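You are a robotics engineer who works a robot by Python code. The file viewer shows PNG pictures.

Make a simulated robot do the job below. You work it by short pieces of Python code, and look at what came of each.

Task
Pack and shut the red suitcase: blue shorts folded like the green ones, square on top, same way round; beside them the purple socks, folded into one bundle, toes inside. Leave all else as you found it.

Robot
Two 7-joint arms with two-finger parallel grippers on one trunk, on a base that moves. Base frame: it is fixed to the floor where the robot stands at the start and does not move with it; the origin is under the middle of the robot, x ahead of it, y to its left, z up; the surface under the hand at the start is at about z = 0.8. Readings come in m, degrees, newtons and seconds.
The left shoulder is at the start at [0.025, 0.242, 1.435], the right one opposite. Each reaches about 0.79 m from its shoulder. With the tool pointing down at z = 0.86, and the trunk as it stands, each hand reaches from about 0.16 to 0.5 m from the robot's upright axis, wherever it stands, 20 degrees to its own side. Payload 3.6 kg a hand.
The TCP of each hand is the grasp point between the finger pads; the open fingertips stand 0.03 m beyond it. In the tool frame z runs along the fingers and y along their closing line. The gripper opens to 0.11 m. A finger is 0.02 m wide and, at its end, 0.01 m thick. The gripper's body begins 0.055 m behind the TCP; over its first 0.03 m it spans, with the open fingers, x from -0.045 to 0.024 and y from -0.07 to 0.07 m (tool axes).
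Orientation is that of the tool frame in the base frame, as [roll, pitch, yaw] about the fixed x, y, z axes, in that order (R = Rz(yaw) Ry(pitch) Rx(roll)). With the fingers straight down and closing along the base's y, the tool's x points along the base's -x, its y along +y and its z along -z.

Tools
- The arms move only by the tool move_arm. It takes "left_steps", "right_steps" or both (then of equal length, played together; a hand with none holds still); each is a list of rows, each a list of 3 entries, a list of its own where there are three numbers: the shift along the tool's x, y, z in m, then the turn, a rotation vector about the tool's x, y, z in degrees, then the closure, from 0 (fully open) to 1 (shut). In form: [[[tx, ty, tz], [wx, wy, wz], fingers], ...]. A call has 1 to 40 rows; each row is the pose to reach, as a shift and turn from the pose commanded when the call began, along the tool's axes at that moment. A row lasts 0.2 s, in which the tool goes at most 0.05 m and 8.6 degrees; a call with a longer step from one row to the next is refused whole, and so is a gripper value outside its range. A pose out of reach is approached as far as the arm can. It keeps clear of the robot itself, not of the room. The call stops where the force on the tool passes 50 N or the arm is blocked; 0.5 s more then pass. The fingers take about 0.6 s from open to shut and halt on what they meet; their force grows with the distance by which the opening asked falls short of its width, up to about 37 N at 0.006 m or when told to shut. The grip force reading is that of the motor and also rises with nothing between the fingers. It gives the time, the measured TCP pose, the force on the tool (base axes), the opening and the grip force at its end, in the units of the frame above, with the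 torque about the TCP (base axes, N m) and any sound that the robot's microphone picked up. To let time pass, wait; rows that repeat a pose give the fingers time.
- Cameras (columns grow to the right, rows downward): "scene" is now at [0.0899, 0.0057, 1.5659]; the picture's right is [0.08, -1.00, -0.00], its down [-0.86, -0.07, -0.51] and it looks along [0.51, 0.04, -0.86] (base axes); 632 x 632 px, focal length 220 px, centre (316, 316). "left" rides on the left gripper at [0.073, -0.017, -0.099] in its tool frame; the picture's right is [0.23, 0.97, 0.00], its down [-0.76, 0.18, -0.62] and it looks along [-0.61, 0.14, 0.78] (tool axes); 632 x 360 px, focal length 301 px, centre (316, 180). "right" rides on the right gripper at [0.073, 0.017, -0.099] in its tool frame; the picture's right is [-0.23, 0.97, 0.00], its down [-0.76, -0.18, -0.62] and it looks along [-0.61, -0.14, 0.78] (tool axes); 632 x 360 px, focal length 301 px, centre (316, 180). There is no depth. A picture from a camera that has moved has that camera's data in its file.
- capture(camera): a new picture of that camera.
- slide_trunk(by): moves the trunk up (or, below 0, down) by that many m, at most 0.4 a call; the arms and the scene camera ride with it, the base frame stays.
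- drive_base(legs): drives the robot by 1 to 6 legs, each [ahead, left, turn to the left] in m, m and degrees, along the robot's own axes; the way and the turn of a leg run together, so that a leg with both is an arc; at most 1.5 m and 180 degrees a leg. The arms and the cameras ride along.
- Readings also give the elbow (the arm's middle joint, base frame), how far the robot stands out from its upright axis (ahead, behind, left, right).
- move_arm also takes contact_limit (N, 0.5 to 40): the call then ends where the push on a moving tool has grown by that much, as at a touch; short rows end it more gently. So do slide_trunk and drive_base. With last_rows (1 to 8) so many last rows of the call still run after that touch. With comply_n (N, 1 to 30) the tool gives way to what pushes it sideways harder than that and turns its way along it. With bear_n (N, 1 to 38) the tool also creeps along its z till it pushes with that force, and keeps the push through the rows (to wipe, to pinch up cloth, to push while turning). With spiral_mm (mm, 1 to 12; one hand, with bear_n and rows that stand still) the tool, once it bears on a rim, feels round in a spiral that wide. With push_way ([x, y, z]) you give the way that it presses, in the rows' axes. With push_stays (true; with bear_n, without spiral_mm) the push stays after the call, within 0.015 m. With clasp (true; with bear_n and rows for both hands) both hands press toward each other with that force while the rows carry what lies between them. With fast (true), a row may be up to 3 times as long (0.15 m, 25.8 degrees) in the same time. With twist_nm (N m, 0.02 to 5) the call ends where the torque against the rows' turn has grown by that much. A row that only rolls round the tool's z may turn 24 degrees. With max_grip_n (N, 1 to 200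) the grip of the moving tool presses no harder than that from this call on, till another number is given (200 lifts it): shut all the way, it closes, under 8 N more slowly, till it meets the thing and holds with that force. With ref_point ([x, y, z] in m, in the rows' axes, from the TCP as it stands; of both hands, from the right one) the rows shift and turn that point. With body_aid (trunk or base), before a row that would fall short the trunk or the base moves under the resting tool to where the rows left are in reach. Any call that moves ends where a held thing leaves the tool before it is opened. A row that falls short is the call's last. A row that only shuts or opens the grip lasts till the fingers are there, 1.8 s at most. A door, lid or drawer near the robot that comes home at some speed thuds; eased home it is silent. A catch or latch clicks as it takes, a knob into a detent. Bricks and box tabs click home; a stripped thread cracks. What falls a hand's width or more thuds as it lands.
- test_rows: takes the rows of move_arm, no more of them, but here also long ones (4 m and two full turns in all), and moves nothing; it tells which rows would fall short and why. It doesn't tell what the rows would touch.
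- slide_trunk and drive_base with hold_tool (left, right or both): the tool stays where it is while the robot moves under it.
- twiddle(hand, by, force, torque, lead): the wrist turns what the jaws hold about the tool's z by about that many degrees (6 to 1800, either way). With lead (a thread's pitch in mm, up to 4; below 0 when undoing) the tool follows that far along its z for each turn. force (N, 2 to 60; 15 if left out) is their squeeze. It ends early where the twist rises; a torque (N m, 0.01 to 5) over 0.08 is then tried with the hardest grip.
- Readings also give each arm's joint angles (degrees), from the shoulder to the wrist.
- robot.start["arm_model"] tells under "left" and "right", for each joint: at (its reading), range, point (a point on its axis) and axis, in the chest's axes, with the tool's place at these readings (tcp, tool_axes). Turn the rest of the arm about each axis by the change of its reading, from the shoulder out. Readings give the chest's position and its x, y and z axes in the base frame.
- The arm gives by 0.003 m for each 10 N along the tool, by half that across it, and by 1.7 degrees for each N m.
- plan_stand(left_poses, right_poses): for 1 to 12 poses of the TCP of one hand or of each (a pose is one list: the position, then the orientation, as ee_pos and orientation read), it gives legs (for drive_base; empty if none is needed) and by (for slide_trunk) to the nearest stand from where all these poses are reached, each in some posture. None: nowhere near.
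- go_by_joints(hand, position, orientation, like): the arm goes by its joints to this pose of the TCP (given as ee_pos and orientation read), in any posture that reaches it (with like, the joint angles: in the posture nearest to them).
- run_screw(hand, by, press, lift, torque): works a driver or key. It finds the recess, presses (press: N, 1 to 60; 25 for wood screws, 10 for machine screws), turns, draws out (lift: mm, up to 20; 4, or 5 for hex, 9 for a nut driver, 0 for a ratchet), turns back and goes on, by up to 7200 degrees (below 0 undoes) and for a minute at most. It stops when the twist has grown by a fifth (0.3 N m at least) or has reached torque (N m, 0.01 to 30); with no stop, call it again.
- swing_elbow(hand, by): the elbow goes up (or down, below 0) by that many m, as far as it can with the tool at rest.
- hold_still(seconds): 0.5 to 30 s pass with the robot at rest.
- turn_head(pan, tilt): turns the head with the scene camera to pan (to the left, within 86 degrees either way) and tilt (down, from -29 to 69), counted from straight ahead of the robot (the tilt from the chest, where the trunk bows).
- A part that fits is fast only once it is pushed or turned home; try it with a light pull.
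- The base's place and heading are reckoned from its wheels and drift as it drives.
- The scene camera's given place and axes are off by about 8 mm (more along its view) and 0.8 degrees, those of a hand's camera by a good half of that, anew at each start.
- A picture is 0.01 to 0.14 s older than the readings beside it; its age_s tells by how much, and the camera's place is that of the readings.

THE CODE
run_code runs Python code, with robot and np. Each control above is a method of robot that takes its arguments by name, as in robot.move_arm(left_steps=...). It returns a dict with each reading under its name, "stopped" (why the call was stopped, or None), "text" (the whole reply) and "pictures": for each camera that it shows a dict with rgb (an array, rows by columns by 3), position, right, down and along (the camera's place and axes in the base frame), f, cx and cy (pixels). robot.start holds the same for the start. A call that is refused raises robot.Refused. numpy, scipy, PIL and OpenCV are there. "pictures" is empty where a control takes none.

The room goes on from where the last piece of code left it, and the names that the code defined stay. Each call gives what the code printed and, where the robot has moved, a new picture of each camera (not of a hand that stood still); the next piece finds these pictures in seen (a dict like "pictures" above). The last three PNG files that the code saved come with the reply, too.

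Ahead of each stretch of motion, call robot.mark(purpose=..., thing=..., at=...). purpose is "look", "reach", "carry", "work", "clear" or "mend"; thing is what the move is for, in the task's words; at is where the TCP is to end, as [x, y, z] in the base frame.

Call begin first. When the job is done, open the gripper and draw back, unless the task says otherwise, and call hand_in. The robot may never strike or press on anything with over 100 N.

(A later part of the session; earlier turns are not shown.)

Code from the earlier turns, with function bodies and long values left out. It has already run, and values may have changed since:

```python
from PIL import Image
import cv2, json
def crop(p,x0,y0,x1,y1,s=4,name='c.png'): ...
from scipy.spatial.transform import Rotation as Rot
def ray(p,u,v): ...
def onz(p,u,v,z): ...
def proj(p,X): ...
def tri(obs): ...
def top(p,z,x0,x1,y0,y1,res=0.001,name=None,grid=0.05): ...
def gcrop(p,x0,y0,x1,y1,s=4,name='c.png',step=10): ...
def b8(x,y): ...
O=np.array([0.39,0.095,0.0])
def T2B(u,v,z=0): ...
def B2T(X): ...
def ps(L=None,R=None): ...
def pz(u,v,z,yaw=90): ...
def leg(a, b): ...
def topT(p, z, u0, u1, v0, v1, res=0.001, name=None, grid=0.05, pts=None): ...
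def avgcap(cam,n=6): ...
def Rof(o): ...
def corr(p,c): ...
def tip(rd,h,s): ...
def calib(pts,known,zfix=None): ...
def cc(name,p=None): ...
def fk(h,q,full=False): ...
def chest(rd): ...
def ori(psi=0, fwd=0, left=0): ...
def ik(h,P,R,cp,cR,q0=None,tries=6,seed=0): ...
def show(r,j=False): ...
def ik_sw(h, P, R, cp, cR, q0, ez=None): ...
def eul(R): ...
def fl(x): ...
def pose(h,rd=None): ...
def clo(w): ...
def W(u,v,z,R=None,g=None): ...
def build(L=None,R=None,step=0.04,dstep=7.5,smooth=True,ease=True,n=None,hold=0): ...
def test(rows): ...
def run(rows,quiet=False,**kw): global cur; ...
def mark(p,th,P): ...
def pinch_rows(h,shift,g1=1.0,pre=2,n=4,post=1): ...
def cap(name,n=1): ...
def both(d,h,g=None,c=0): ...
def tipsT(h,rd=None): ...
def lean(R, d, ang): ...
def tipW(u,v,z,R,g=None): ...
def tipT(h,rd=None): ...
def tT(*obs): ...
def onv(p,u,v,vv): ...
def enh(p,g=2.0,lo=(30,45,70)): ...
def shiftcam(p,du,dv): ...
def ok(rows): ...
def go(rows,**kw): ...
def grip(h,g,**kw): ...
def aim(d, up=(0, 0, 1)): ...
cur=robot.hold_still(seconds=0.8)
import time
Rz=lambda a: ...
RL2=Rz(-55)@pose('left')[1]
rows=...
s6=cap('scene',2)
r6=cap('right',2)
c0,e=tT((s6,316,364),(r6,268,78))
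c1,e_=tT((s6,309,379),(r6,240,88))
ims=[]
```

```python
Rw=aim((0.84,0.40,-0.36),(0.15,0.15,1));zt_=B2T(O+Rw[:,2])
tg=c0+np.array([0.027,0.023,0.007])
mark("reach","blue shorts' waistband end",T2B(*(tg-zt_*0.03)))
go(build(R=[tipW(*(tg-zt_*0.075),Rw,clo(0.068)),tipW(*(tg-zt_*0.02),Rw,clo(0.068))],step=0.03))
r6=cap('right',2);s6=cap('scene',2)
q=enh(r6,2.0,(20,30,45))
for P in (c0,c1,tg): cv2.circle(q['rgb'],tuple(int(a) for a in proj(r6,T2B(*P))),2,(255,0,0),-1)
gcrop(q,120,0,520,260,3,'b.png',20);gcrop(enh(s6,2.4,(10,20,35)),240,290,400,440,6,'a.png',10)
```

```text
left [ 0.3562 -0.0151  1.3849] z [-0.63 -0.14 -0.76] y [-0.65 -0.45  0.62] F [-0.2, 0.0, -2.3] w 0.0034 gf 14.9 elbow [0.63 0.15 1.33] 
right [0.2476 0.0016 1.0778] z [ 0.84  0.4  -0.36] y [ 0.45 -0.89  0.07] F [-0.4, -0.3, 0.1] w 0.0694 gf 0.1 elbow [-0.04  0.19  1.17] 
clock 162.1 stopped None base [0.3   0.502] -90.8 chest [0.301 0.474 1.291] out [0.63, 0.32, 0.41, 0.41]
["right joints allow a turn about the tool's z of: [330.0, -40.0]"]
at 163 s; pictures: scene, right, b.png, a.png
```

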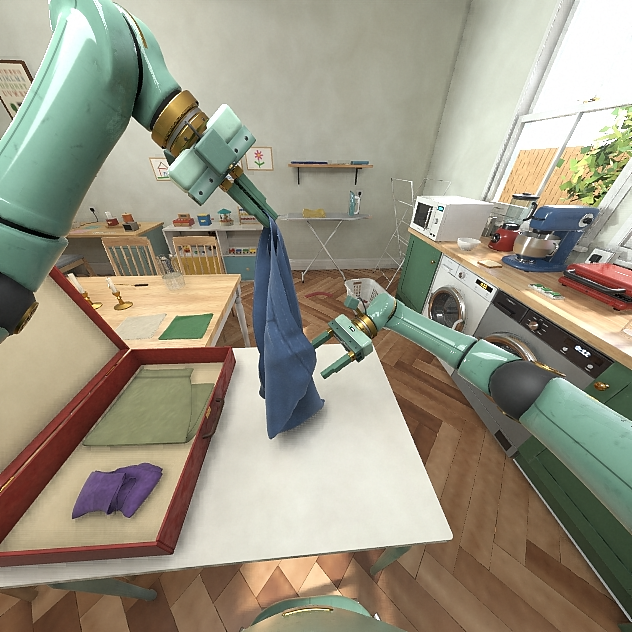

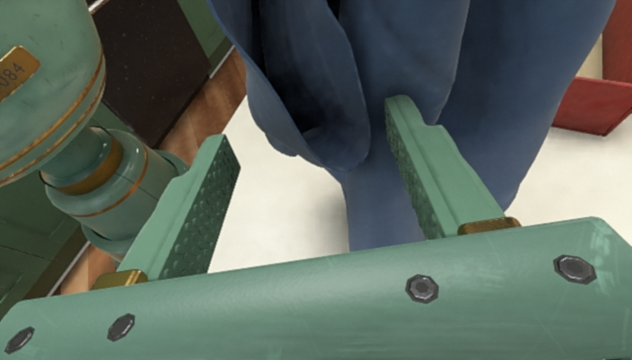

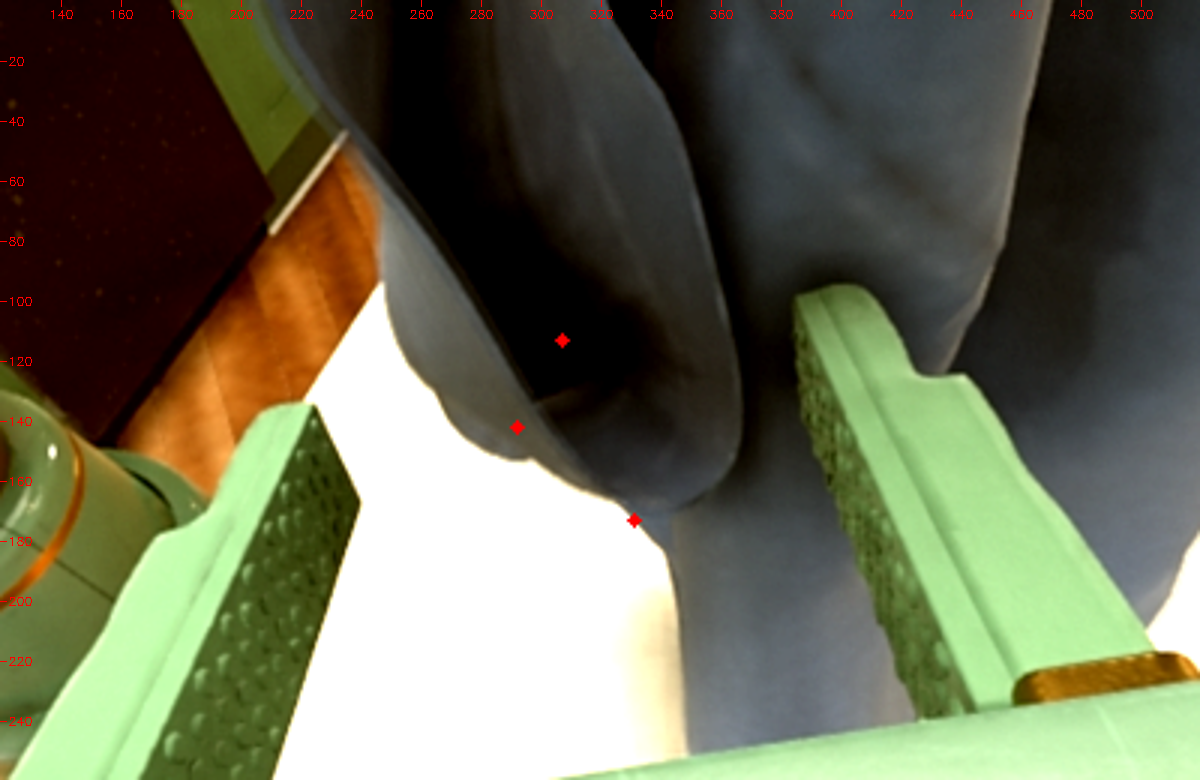

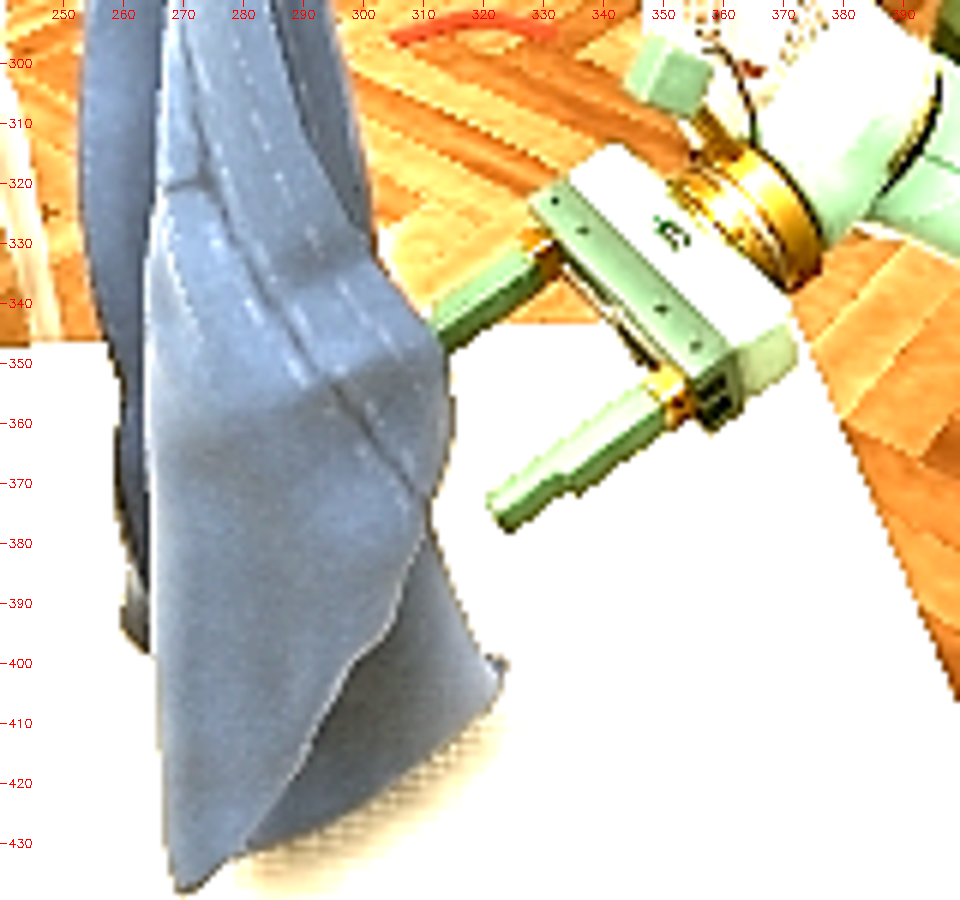

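```python
yT=B2T(O+Rw[:,1])
go(build(R=[tipW(*(tg+zt_*0.004-yT*0.003),Rw,clo(0.062))],n=2,ease=False),quiet=True)
grip('right',1.0);show(cur,True)
```

```text
left [ 0.356 -0.015  1.385] z [-0.63 -0.14 -0.76] y [-0.65 -0.45  0.62] F [0.1, 0.3, -2.3] w 0.0034 gf 14.5 elbow [0.63 0.15 1.33] 
right [0.2652 0.0147 1.0677] z [ 0.84  0.4  -0.36] y [ 0.45 -0.89  0.07] F [-0.2, -0.4, 0.0] w 0.003 gf 37.2 elbow [-0.04  0.19  1.16] 
clock 165.3 stopped None base [0.3   0.502] -90.8 chest [0.301 0.474 1.291] out [0.62, 0.32, 0.41, 0.41]
["right joints allow a turn about the tool's z of: [300.0, -50.0]"]
left [ 0.356 -0.015  1.385] z [-0.63 -0.14 -0.76] y [-0.65 -0.45  0.62] F [0.1, 0.3, -2.3] w 0.0034 gf 14.5 elbow [0.63 0.15 1.33] [98.2, 21.2, -46.6, 77.5, 136.9, -118.4, -48.3]
right [0.2652 0.0147 1.0677] z [ 0.84  0.4  -0.36] y [ 0.45 -0.89  0.07] F [-0.2, -0.4, 0.0] w 0.003 gf 37.2 elbow [-0.04  0.19  1.16] [66.2, 22.1, -66.6, 62.6, -78.7, 96.9, -121.9]
clock 165.3 stopped None base [0.3   0.502] -90.8 chest [0.301 0.474 1.291] out [0.62, 0.32, 0.41, 0.41]
["right joints allow a turn about the tool's z of: [300.0, -50.0]"]
at 165 s; pictures: scene, right
```

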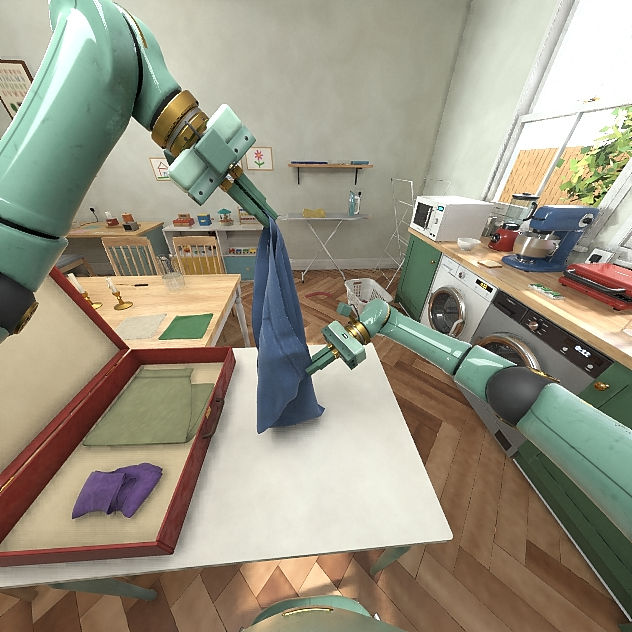

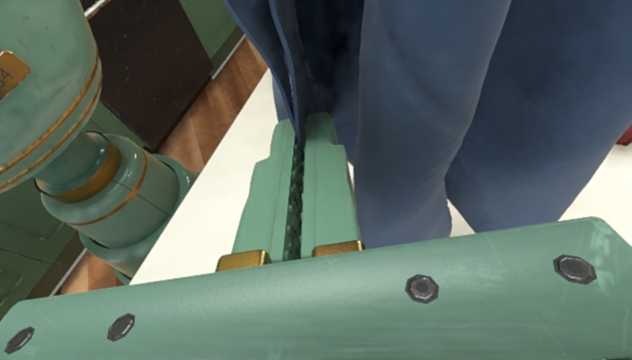

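```python
def hang(lean_,inw=0):
    a=np.radians(lean_);b=np.radians(inw)
    return aim((-np.sin(b),-np.sin(a)*np.cos(b),-np.cos(a)*np.cos(b)),(1,0,0)),aim((np.sin(b),-np.sin(a)*np.cos(b),-np.cos(a)*np.cos(b)),(1,0,0))
HL,HR=hang(50,15)
mark("work","blue shorts",T2B(0.43,-0.12,1.35))
rows=build(L=[tipW(0.37,-0.04,1.36,aim((-0.5,-0.35,-0.78),(0.85,-0.5,0))),tipW(0.41,-0.09,1.345,aim((-0.35,-0.6,-0.7),(1,-0.2,0))),tipW(0.43,-0.13,1.335,HL)],
           R=[tipW(0.20,-0.005,1.125,aim((0.8,0.0,-0.6),(0.6,0,0.8))),tipW(0.135,-0.08,1.23,aim((0.55,-0.45,-0.7),(0.9,0,0.4))),tipW(0.12,-0.13,1.335,HR)],step=0.03)
test(rows)
def tipdist(rows):
    out=[]
    for a,b in zip(rows['left_steps'],rows['right_steps']):
        t=[]
        for h,rw in(('left',a),('right',b)):
            p,R=pose(h);t.append(p+R@np.array(rw[0])+(R@Rot.from_rotvec(np.radians(rw[1])).as_matrix())[:,2]*0.02)
        out.append(round(np.linalg.norm(t[0]-t[1]),3))
    return out
print(tipdist(rows))
```

```text
[14, 14] every row is in reach
[np.float64(0.314), np.float64(0.308), np.float64(0.304), np.float64(0.302), np.float64(0.301), np.float64(0.301), np.float64(0.302), np.float64(0.305), np.float64(0.307), np.float64(0.306), np.float64(0.307), np.float64(0.31), np.float64(0.313), np.float64(0.315)]
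at 166 s; pictures: scene
```

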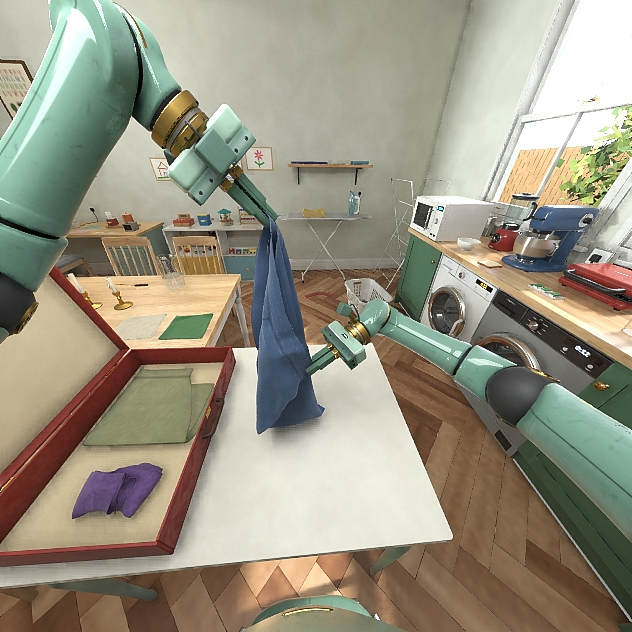

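```python
go(rows);show(cur,True);time.sleep(1.5)
s7=cap('scene',2);gcrop(enh(s7,2.0,(10,20,35)),190,180,440,420,5,'a.png',10)
```

```text
left [ 0.4374 -0.108   1.3542] z [-0.26 -0.74 -0.62] y [-0.   -0.64  0.77] F [-0.8, 0.0, -0.8] w 0.0032 gf 14.8 elbow [0.68 0.17 1.3 ] 
right [ 0.1126 -0.1085  1.3535] z [ 0.26 -0.74 -0.62] y [ 0.   -0.64  0.77] F [0.4, -0.5, -1.4] w 0.003 gf 36.9 elbow [-0.13  0.21  1.35] 
clock 170.4 stopped None base [0.3   0.502] -90.8 chest [0.301 0.474 1.292] out [0.64, 0.32, 0.46, 0.5]
["left joints allow a turn about the tool's z of: [150.0, -180.0]", "right joints allow a turn about the tool's z of: [260.0, -110.0]"]
left [ 0.4374 -0.108   1.3542] z [-0.26 -0.74 -0.62] y [-0.   -0.64  0.77] F [-0.8, 0.0, -0.8] w 0.0032 gf 14.8 elbow [0.68 0.17 1.3 ] [92.9, 30.8, -53.2, 91.9, 89.6, -101.6, -13.1]
right [ 0.1126 -0.1085  1.3535] z [ 0.26 -0.74 -0.62] y [ 0.   -0.64  0.77] F [0.4, -0.5, -1.4] w 0.003 gf 36.9 elbow [-0.13  0.21  1.35] [106.2, 40.8, -73.8, 90.9, -130.8, 82.5, -68.9]
clock 170.4 stopped None base [0.3   0.502] -90.8 chest [0.301 0.474 1.292] out [0.64, 0.32, 0.46, 0.5]
["left joints allow a turn about the tool's z of: [150.0, -180.0]", "right joints allow a turn about the tool's z of: [260.0, -110.0]"]
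at 172 s; pictures: scene, right, left, a.png
```

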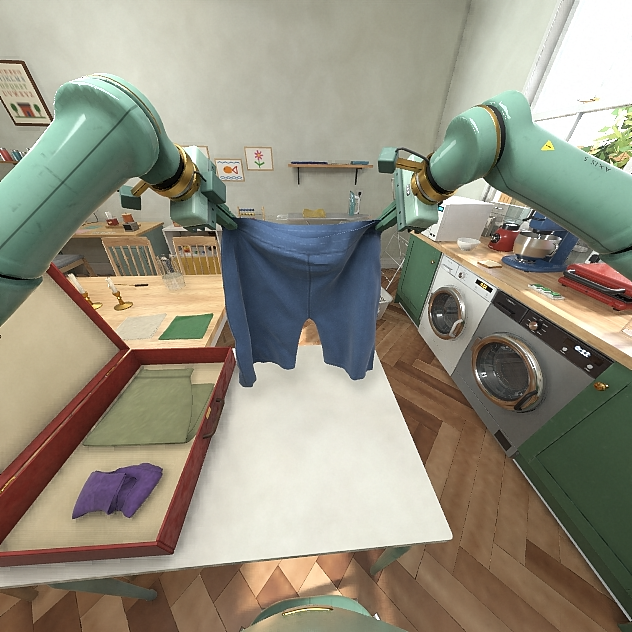

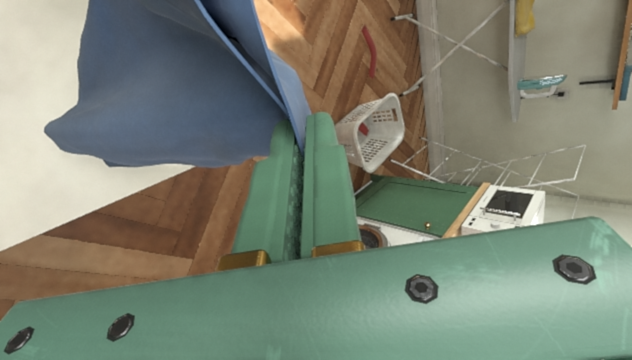

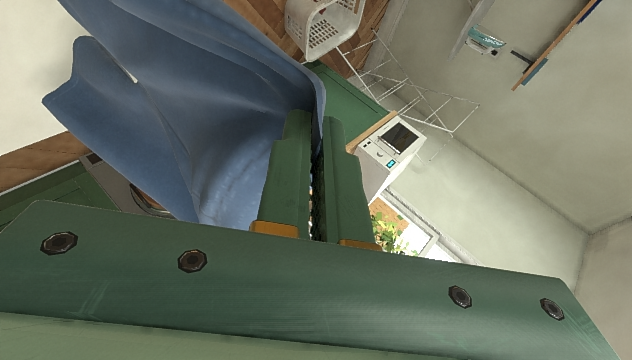

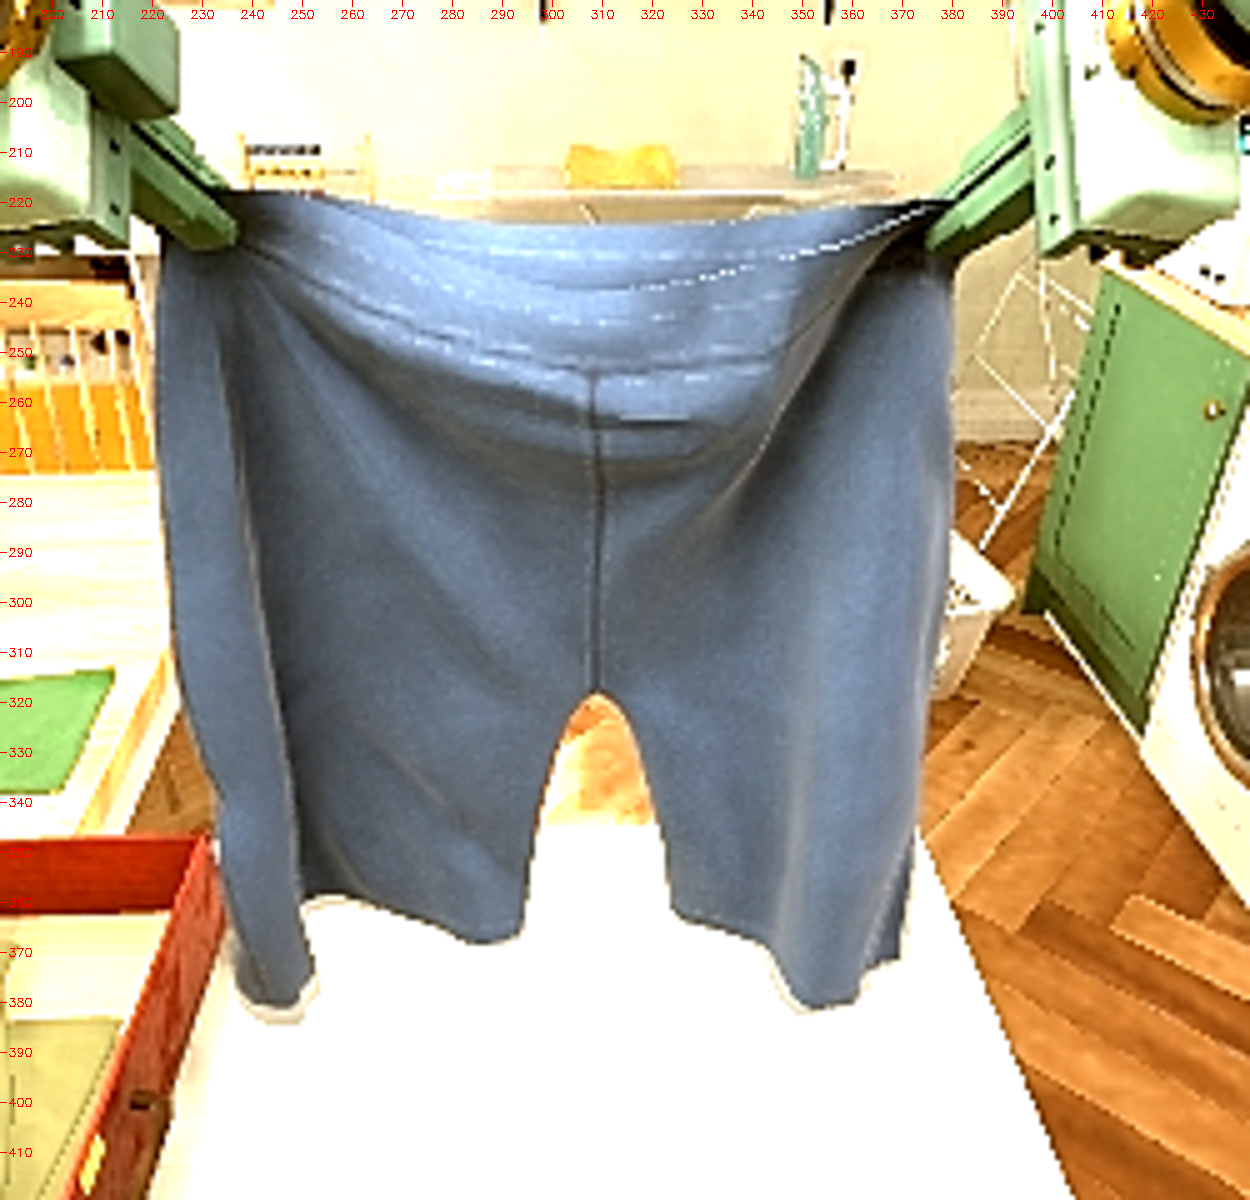

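```python
uc=0.295;hw=0.164
HL,HR=hang(55,8)
mark("carry","blue shorts",T2B(uc+hw,0.19,0.84))
go(build(L=[tipW(uc+hw,-0.255,1.30,HL)],R=[tipW(uc-hw,-0.255,1.30,HR)],step=0.025));time.sleep(1)
s7=cap('scene',2);gcrop(enh(s7,2.0,(10,20,35)),190,180,440,420,4,'a.png',10)
for a in((245,380),(285,360),(330,360),(360,360)): print(onv(s7,*a,-0.26))
```

```text
left [ 0.4623 -0.2309  1.3173] z [-0.14 -0.81 -0.57] y [ 0.   -0.57  0.82] F [-1.9, 0.8, -0.9] w 0.0034 gf 14.9 elbow [0.62 0.15 1.3 ] 
right [ 0.1278 -0.2305  1.3157] z [ 0.14 -0.81 -0.57] y [ 0.   -0.57  0.82] F [1.7, -1.2, -1.3] w 0.003 gf 37.0 elbow [-0.04  0.16  1.34] 
clock 174.4 stopped None base [0.3   0.502] -90.8 chest [0.301 0.474 1.292] out [0.77, 0.32, 0.4, 0.41]
["left joints allow a turn about the tool's z of: [140.0, -250.0]", "right joints allow a turn about the tool's z of: [260.0, -110.0]"]
[ 0.541 -0.26   0.688]
[ 0.364 -0.26   0.797]
[ 0.182 -0.26   0.784]
[ 0.056 -0.26   0.775]
at 176 s; pictures: scene, right, left, a.png
```

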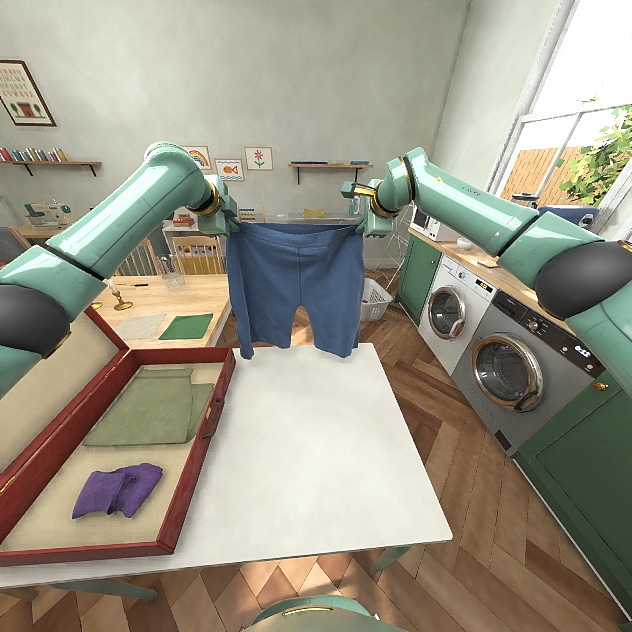

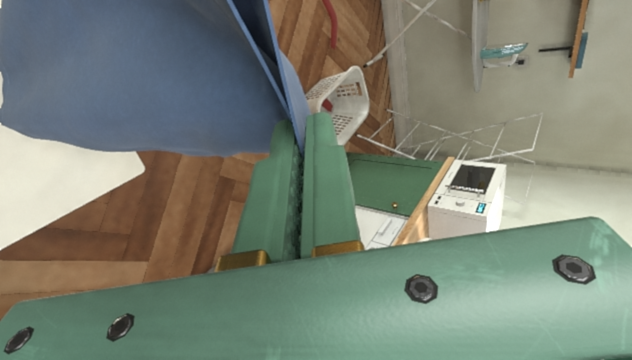

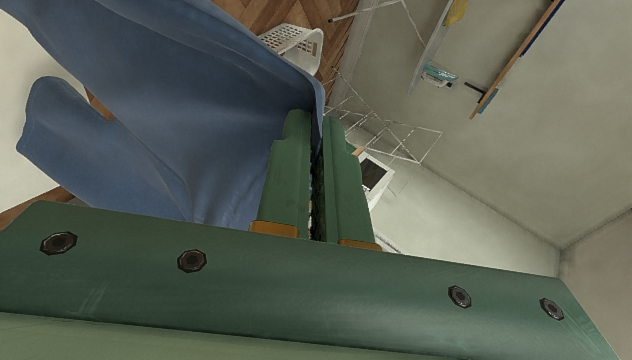

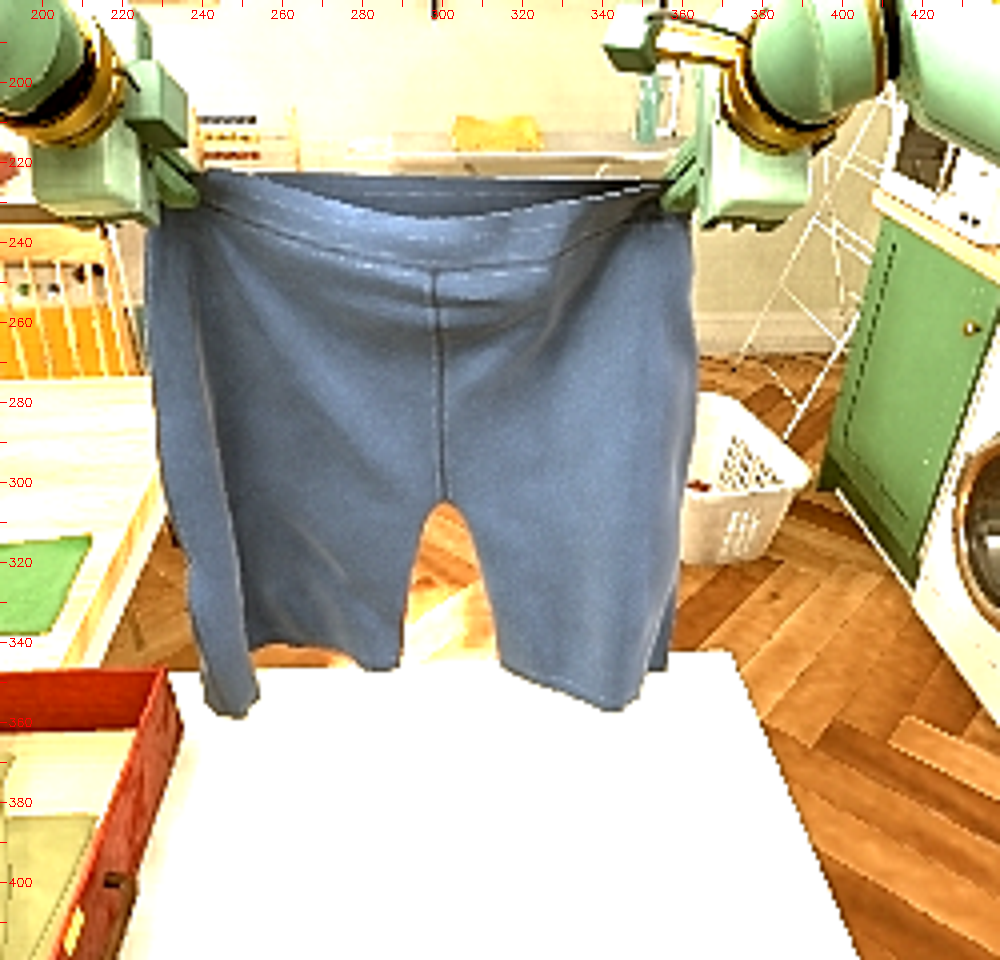

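```python
def pair(v,z,ln,inw,hw_=hw):
    a,b=hang(ln,inw);return tipW(uc+hw_,v,z,a),tipW(uc-hw_,v,z,b)
ws=[pair(-0.25,1.262,55,8),pair(-0.20,1.215,52,8),pair(-0.02,1.05,45,8),pair(0.13,0.90,42,8),pair(0.205,0.83,40,8)]
rows=build(L=[w[0] for w in ws],R=[w[1] for w in ws],step=0.04);test(rows)
```

```text
[18, 18] right hand would fall short: row 10, 11, 12, 13, 14, 15, 16, 17, 18 (row 10: joint 5 at its end (1 is at the shoulder); short by 0.026 m and 0.0 degrees; another posture of the arm reaches the last pose; with body_aid the robot looks for a place from which the rows are in reach)
at 179 s; pictures: scene
```

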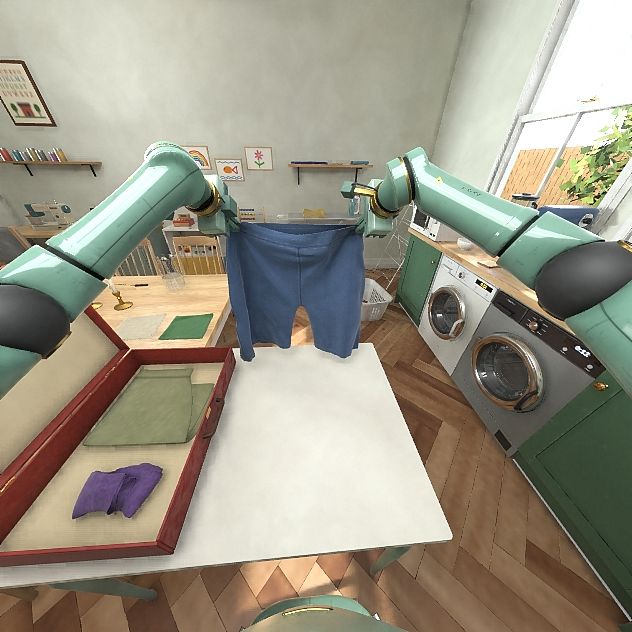

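```python
def pair2(v,z,l,r,hw_=hw): return tipW(uc+hw_,v,z,hang(*l)[0]),tipW(uc-hw_,v,z,hang(*r)[1])
for mid,end in (((35,25),(25,25)),((30,15),(15,15)),((35,35),(30,35)),((25,20),(10,20)),((40,40),(35,45)),((20,10),(5,10))):
    ws=[pair2(-0.25,1.262,(55,8),(52,12)),pair2(-0.20,1.215,(52,8),(47,16)),pair2(-0.02,1.05,(45,8),mid),pair2(0.13,0.90,(42,8),end),pair2(0.205,0.83,(40,8),end)]
    rows=build(L=[w[0] for w in ws],R=[w[1] for w in ws],step=0.04);print(mid,end,end=' ');test(rows)
```

```text
(35, 25) (25, 25) [18, 18] right hand would fall short: row 17, 18 (row 17: joint 5 at its end (1 is at the shoulder); short by 0.014 m and 0.0 degrees; another posture of the arm reaches the last pose; with body_aid the robot looks for a place from which the rows are in reach)
(30, 15) (15, 15) [18, 18] right hand would fall short: row 17, 18 (row 17: joint 5 at its end (1 is at the shoulder); short by 0.015 m and 0.0 degrees; another posture of the arm reaches the last pose; with body_aid the robot looks for a place from which the rows are in reach)
(35, 35) (30, 35) [18, 18] every row is in reach
(25, 20) (10, 20) [18, 18] every row is in reach
(40, 40) (35, 45) [18, 18] every row is in reach
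(20, 10) (5, 10) [18, 18] every row is in reach
at 180 s; pictures: scene
```

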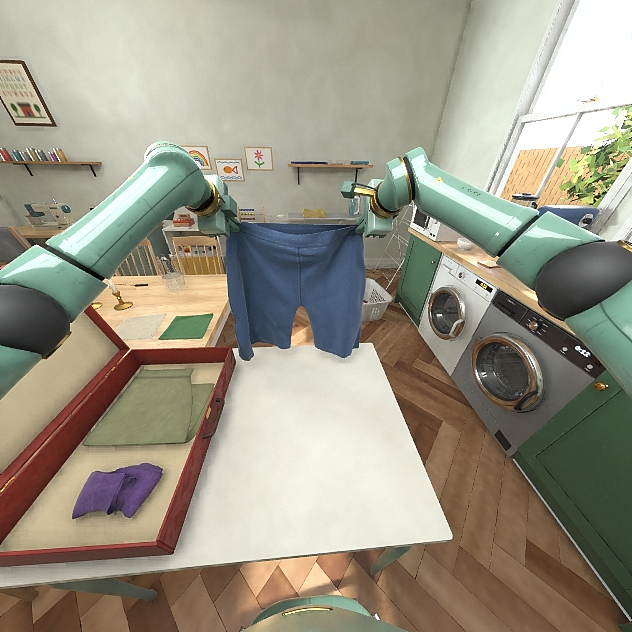

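```python
for mid,end in (((32,26),(23,28)),((35,35),(30,35))):
    ws=[pair2(-0.25,1.262,(55,8),(52,12)),pair2(-0.20,1.215,(52,8),(47,16)),pair2(-0.02,1.05,(45,8),mid),pair2(0.13,0.90,(42,8),end),pair2(0.205,0.835,(40,8),end)]
    rows=build(L=[w[0] for w in ws],R=[w[1] for w in ws],step=0.04)
    if 'every row' in robot.test_rows(**rows)['text']: break
print(mid,end);go(rows);show(cur,True)
s8=cap('scene',4);topT(enh(s8,1.6,(10,20,35)),0.806,-0.1,0.7,-0.4,0.35,0.0007,'a.png');
```

```text
(32, 26) (23, 28)
left [0.4624 0.223  0.8584] z [-0.14 -0.64 -0.76] y [ 0.   -0.76  0.65] F [-4.5, 1.4, 0.4] w 0.0032 gf 14.6 elbow [0.76 0.39 1.08] 
right [0.1174 0.2142 0.8607] z [ 0.47 -0.35 -0.81] y [-0.   -0.92  0.4 ] F [3.8, -2.5, -0.7] w 0.003 gf 36.8 elbow [-0.2   0.43  1.12] 
clock 184.1 stopped None base [0.3   0.502] -90.8 chest [0.301 0.474 1.291] out [0.33, 0.32, 0.53, 0.57]
["left joints allow a turn about the tool's z of: [250.0, -250.0]", "right joints allow a turn about the tool's z of: [270.0, -130.0]"]
left [0.4624 0.223  0.8584] z [-0.14 -0.64 -0.76] y [ 0.   -0.76  0.65] F [-4.5, 1.4, 0.4] w 0.0032 gf 14.6 elbow [0.76 0.39 1.08] [18.4, 50.7, -83.2, 129.1, 2.6, -82.9, 24.8]
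right [0.1174 0.2142 0.8607] z [ 0.47 -0.35 -0.81] y [-0.   -0.92  0.4 ] F [3.8, -2.5, -0.7] w 0.003 gf 36.8 elbow [-0.2   0.43  1.12] [10.7, 60.4, -59.1, 125.2, -164.6, 44.8, -42.4]
clock 184.1 stopped None base [0.3   0.502] -90.8 chest [0.301 0.474 1.291] out [0.33, 0.32, 0.53, 0.57]
["left joints allow a turn about the tool's z of: [250.0, -250.0]", "right joints allow a turn about the tool's z of: [270.0, -130.0]"]
at 184 s; pictures: scene, right, left, a.png
```

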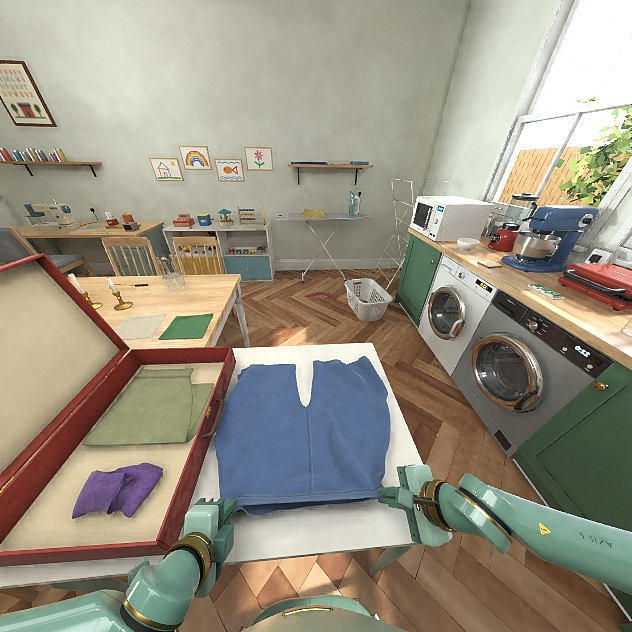

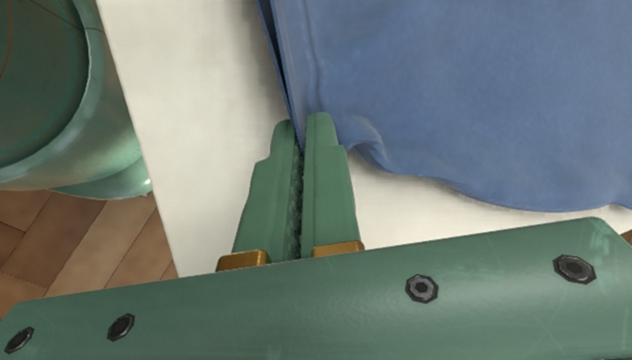

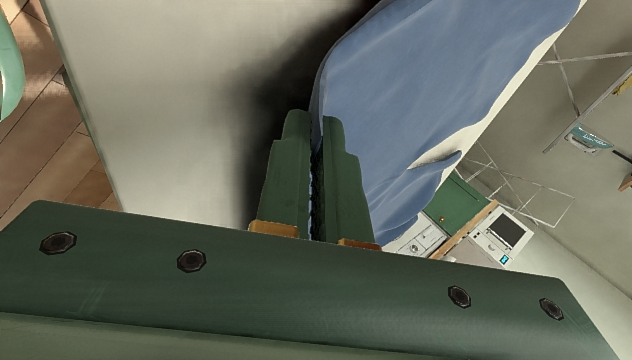

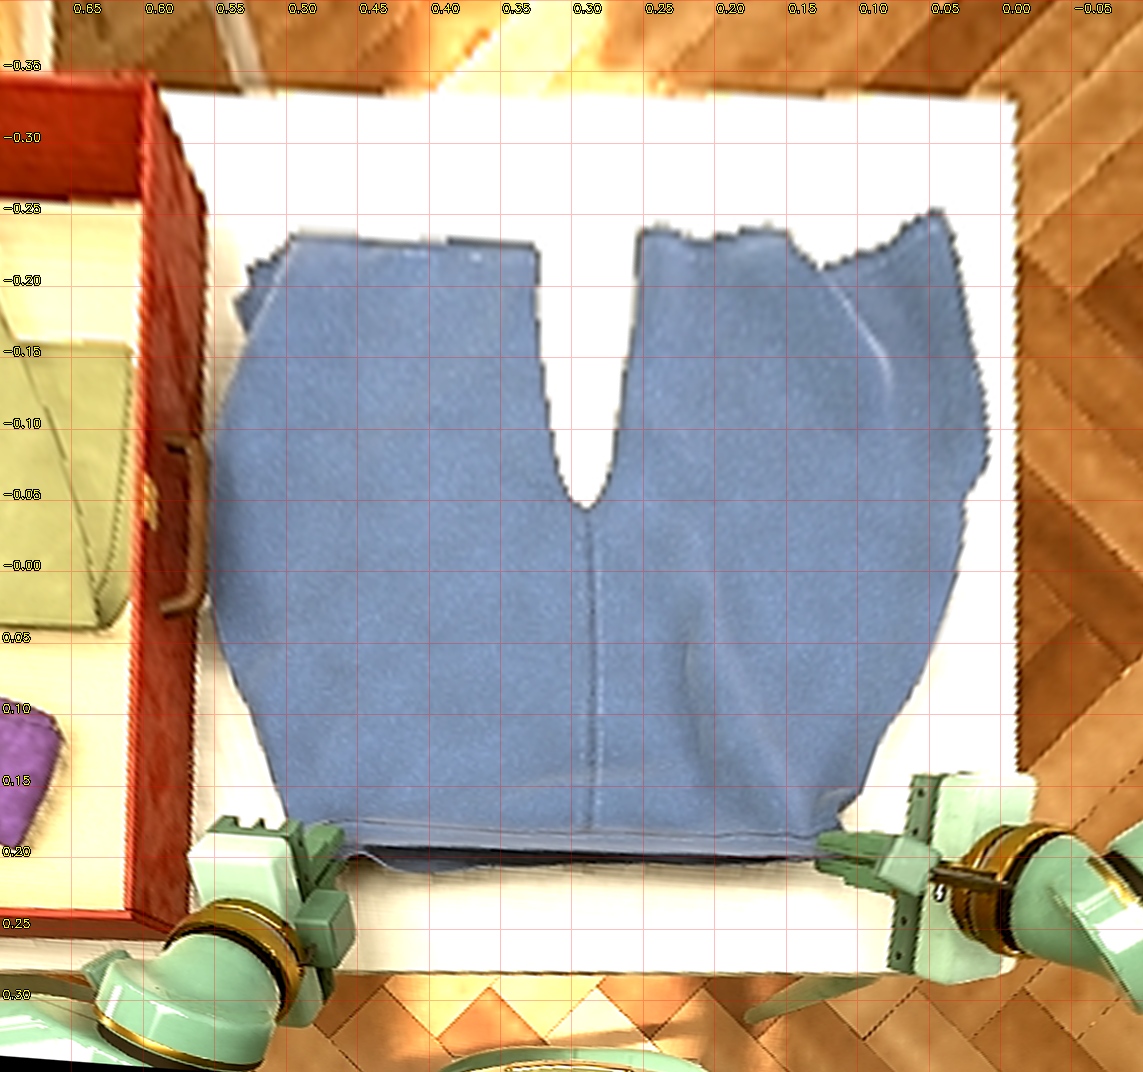

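```python
RR=pose('right')[1];zR=B2T(O+RR[:,2]);t0=np.array([uc-hw+0.005,0.215,0.819])
mark("clear","blue shorts",T2B(0.06,-0.12,0.92))
rows=build(L=[tipW(uc+hw,0.215,0.824,hang(35,10)[0])]*5,
  R=[tipW(*t0,RR),tipW(*(t0+[0,0.002,0]),RR,clo(0.024)),tipW(*(t0+[-0.03,0.03,0.025]),RR),tipW(0.07,0.15,0.92,hang(15,15)[1]),tipW(0.06,-0.09,0.92,aim((0,-0.25,-0.95),(1,0,0)),clo(0.05))],step=0.035,smooth=False)
test(rows)
```

```text
[14, 14] every row is in reach
at 184 s; pictures: scene
```

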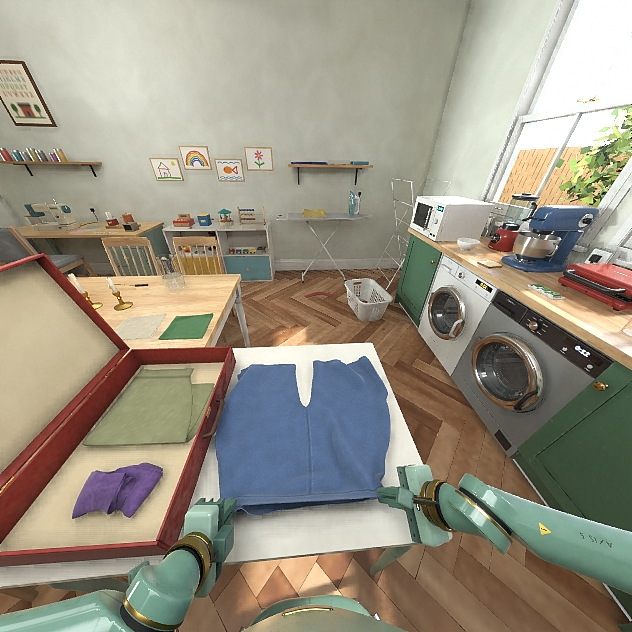

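```python
rows=build(L=[tipW(uc+hw,0.215,0.824,hang(35,10)[0])],R=[tipW(*t0,RR)],n=2,ease=False)
rows['left_steps'].append(rows['left_steps'][-1]);rows['right_steps'].append(rows['right_steps'][-1][:2]+[clo(0.024)])
go(rows,quiet=True)
go(build(R=[tipW(*(t0+[-0.03,0.03,0.025]),RR),tipW(0.07,0.14,0.92,ori(-120,5,12)),tipW(0.07,-0.07,0.92,ori(-180,15),clo(0.05))],step=0.035))
cur=robot.turn_head(pan=0,tilt=55)
s8=cap('scene',4);topT(enh(s8,1.6,(10,20,35)),0.806,-0.1,0.7,-0.4,0.35,0.0007,'a.png');
```

```text
left [0.4646 0.2327 0.8472] z [-0.17 -0.57 -0.81] y [ 0.   -0.82  0.58] F [-0.6, 0.2, -0.1] w 0.0032 gf 14.8 elbow [0.77 0.39 1.08] 
right [ 0.0698 -0.0622  0.9481] z [ 0.   -0.26 -0.97] y [-1. -0. -0.] F [-0.2, -0.5, 0.2] w 0.0484 gf 0.1 elbow [-0.1   0.22  1.16] 
clock 190.4 stopped None base [0.3   0.502] -90.8 chest [0.301 0.474 1.291] out [0.63, 0.32, 0.53, 0.47]
["right joints allow a turn about the tool's z of: [160.0, -210.0]"]
at 192 s; pictures: scene, right, left, a.png
```

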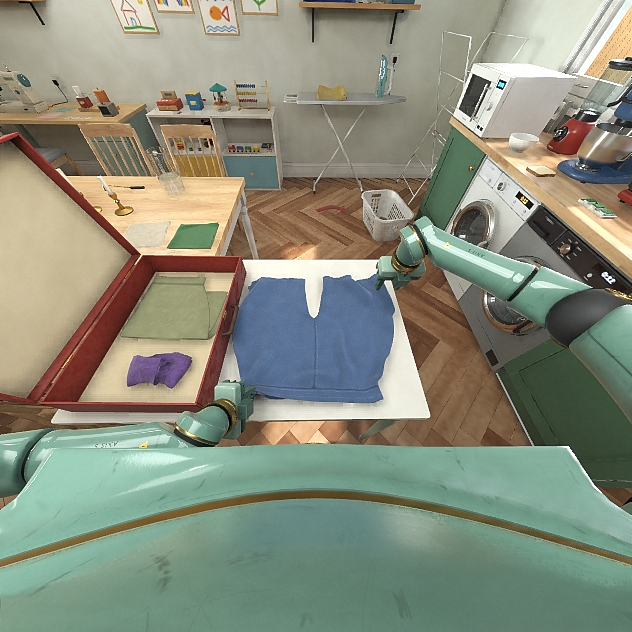

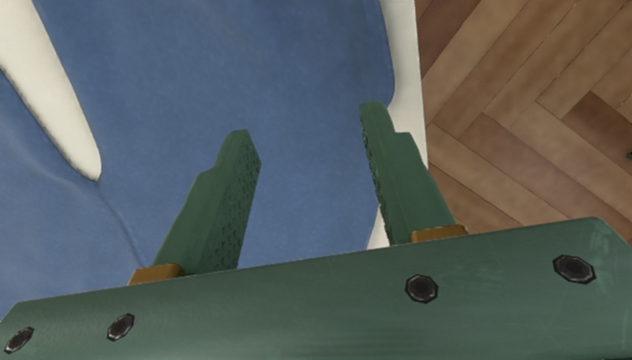

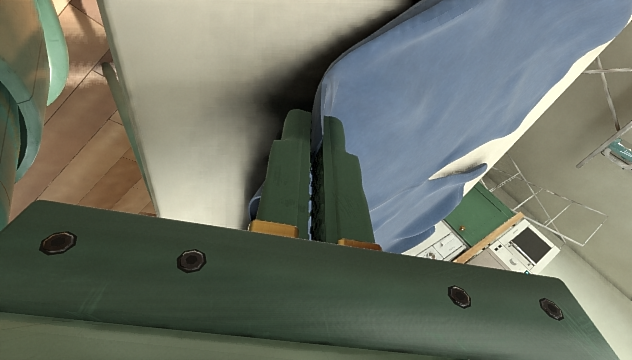

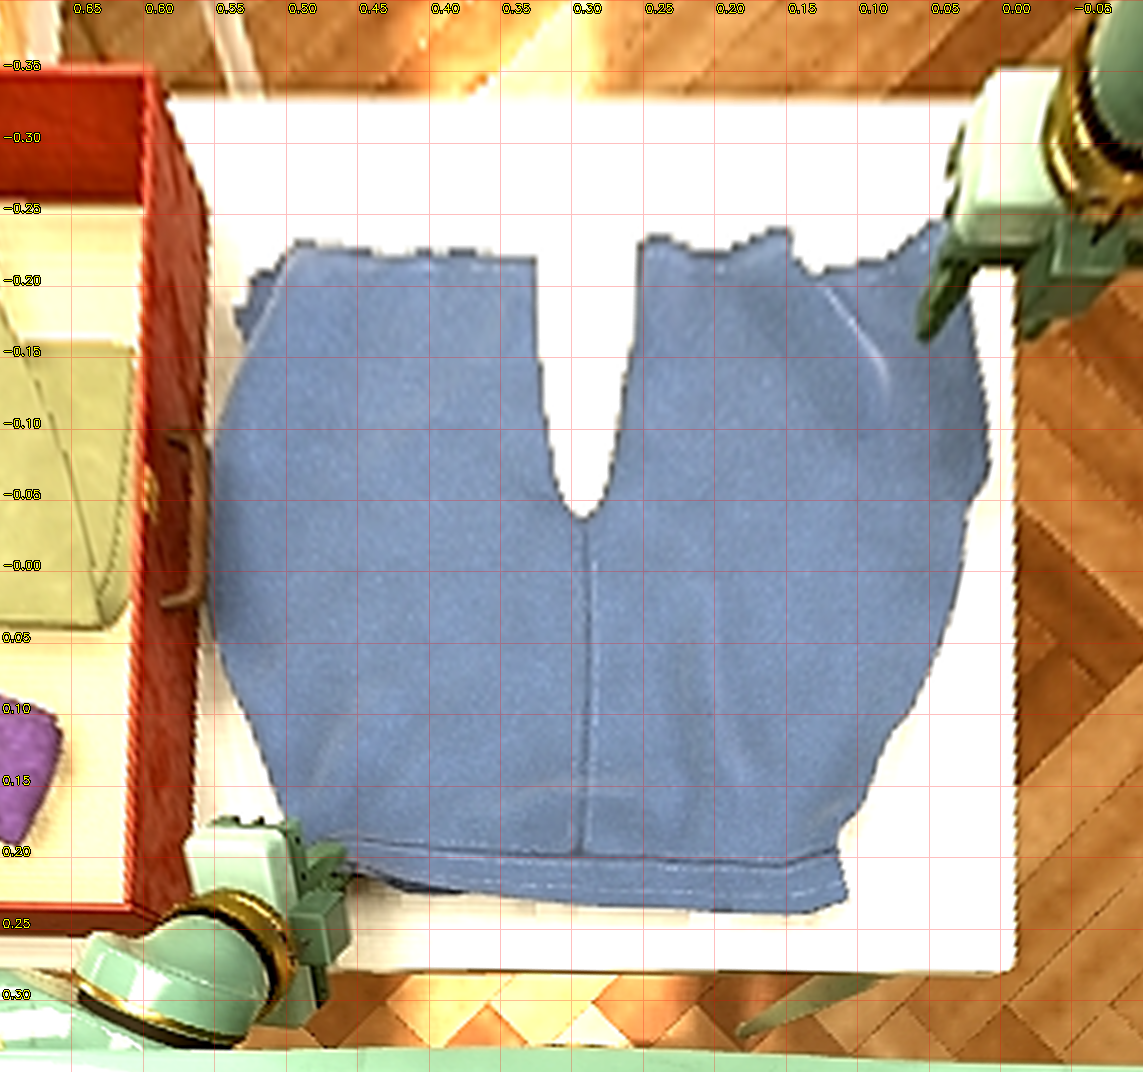

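```python
mark("reach","blue shorts' right hem",T2B(0.06,-0.17,0.88))
go(build(R=[tipW(0.075,-0.15,0.905,ori(-180,33))],step=0.03))
r8=cap('right',3);s8=cap('scene',4)
gcrop(enh(r8,2.2,(30,40,55)),60,0,560,260,2,'a.png',20);gcrop(enh(s8,2.0,(10,20,35)),300,255,420,345,10,'b.png',10)
topT(enh(r8,2.2,(30,40,55)),0.81,-0.05,0.3,-0.3,-0.02,0.0004,'c.png');
```

```text
left [0.4647 0.2327 0.8472] z [-0.17 -0.57 -0.81] y [ 0.   -0.82  0.58] F [-0.7, 0.0, -0.2] w 0.0032 gf 14.6 elbow [0.77 0.39 1.08] 
right [ 0.0752 -0.1333  0.9294] z [-0.   -0.54 -0.84] y [-1.  0.  0.] F [-0.2, -0.2, 0.0] w 0.0484 gf 0.0 elbow [-0.07  0.21  1.16] 
clock 192.8 stopped None base [0.3   0.502] -90.8 chest [0.301 0.474 1.291] out [0.66, 0.32, 0.53, 0.44]
["right joints allow a turn about the tool's z of: [150.0, -240.0]"]
at 193 s; pictures: scene, right, a.png, b.png, c.png
```

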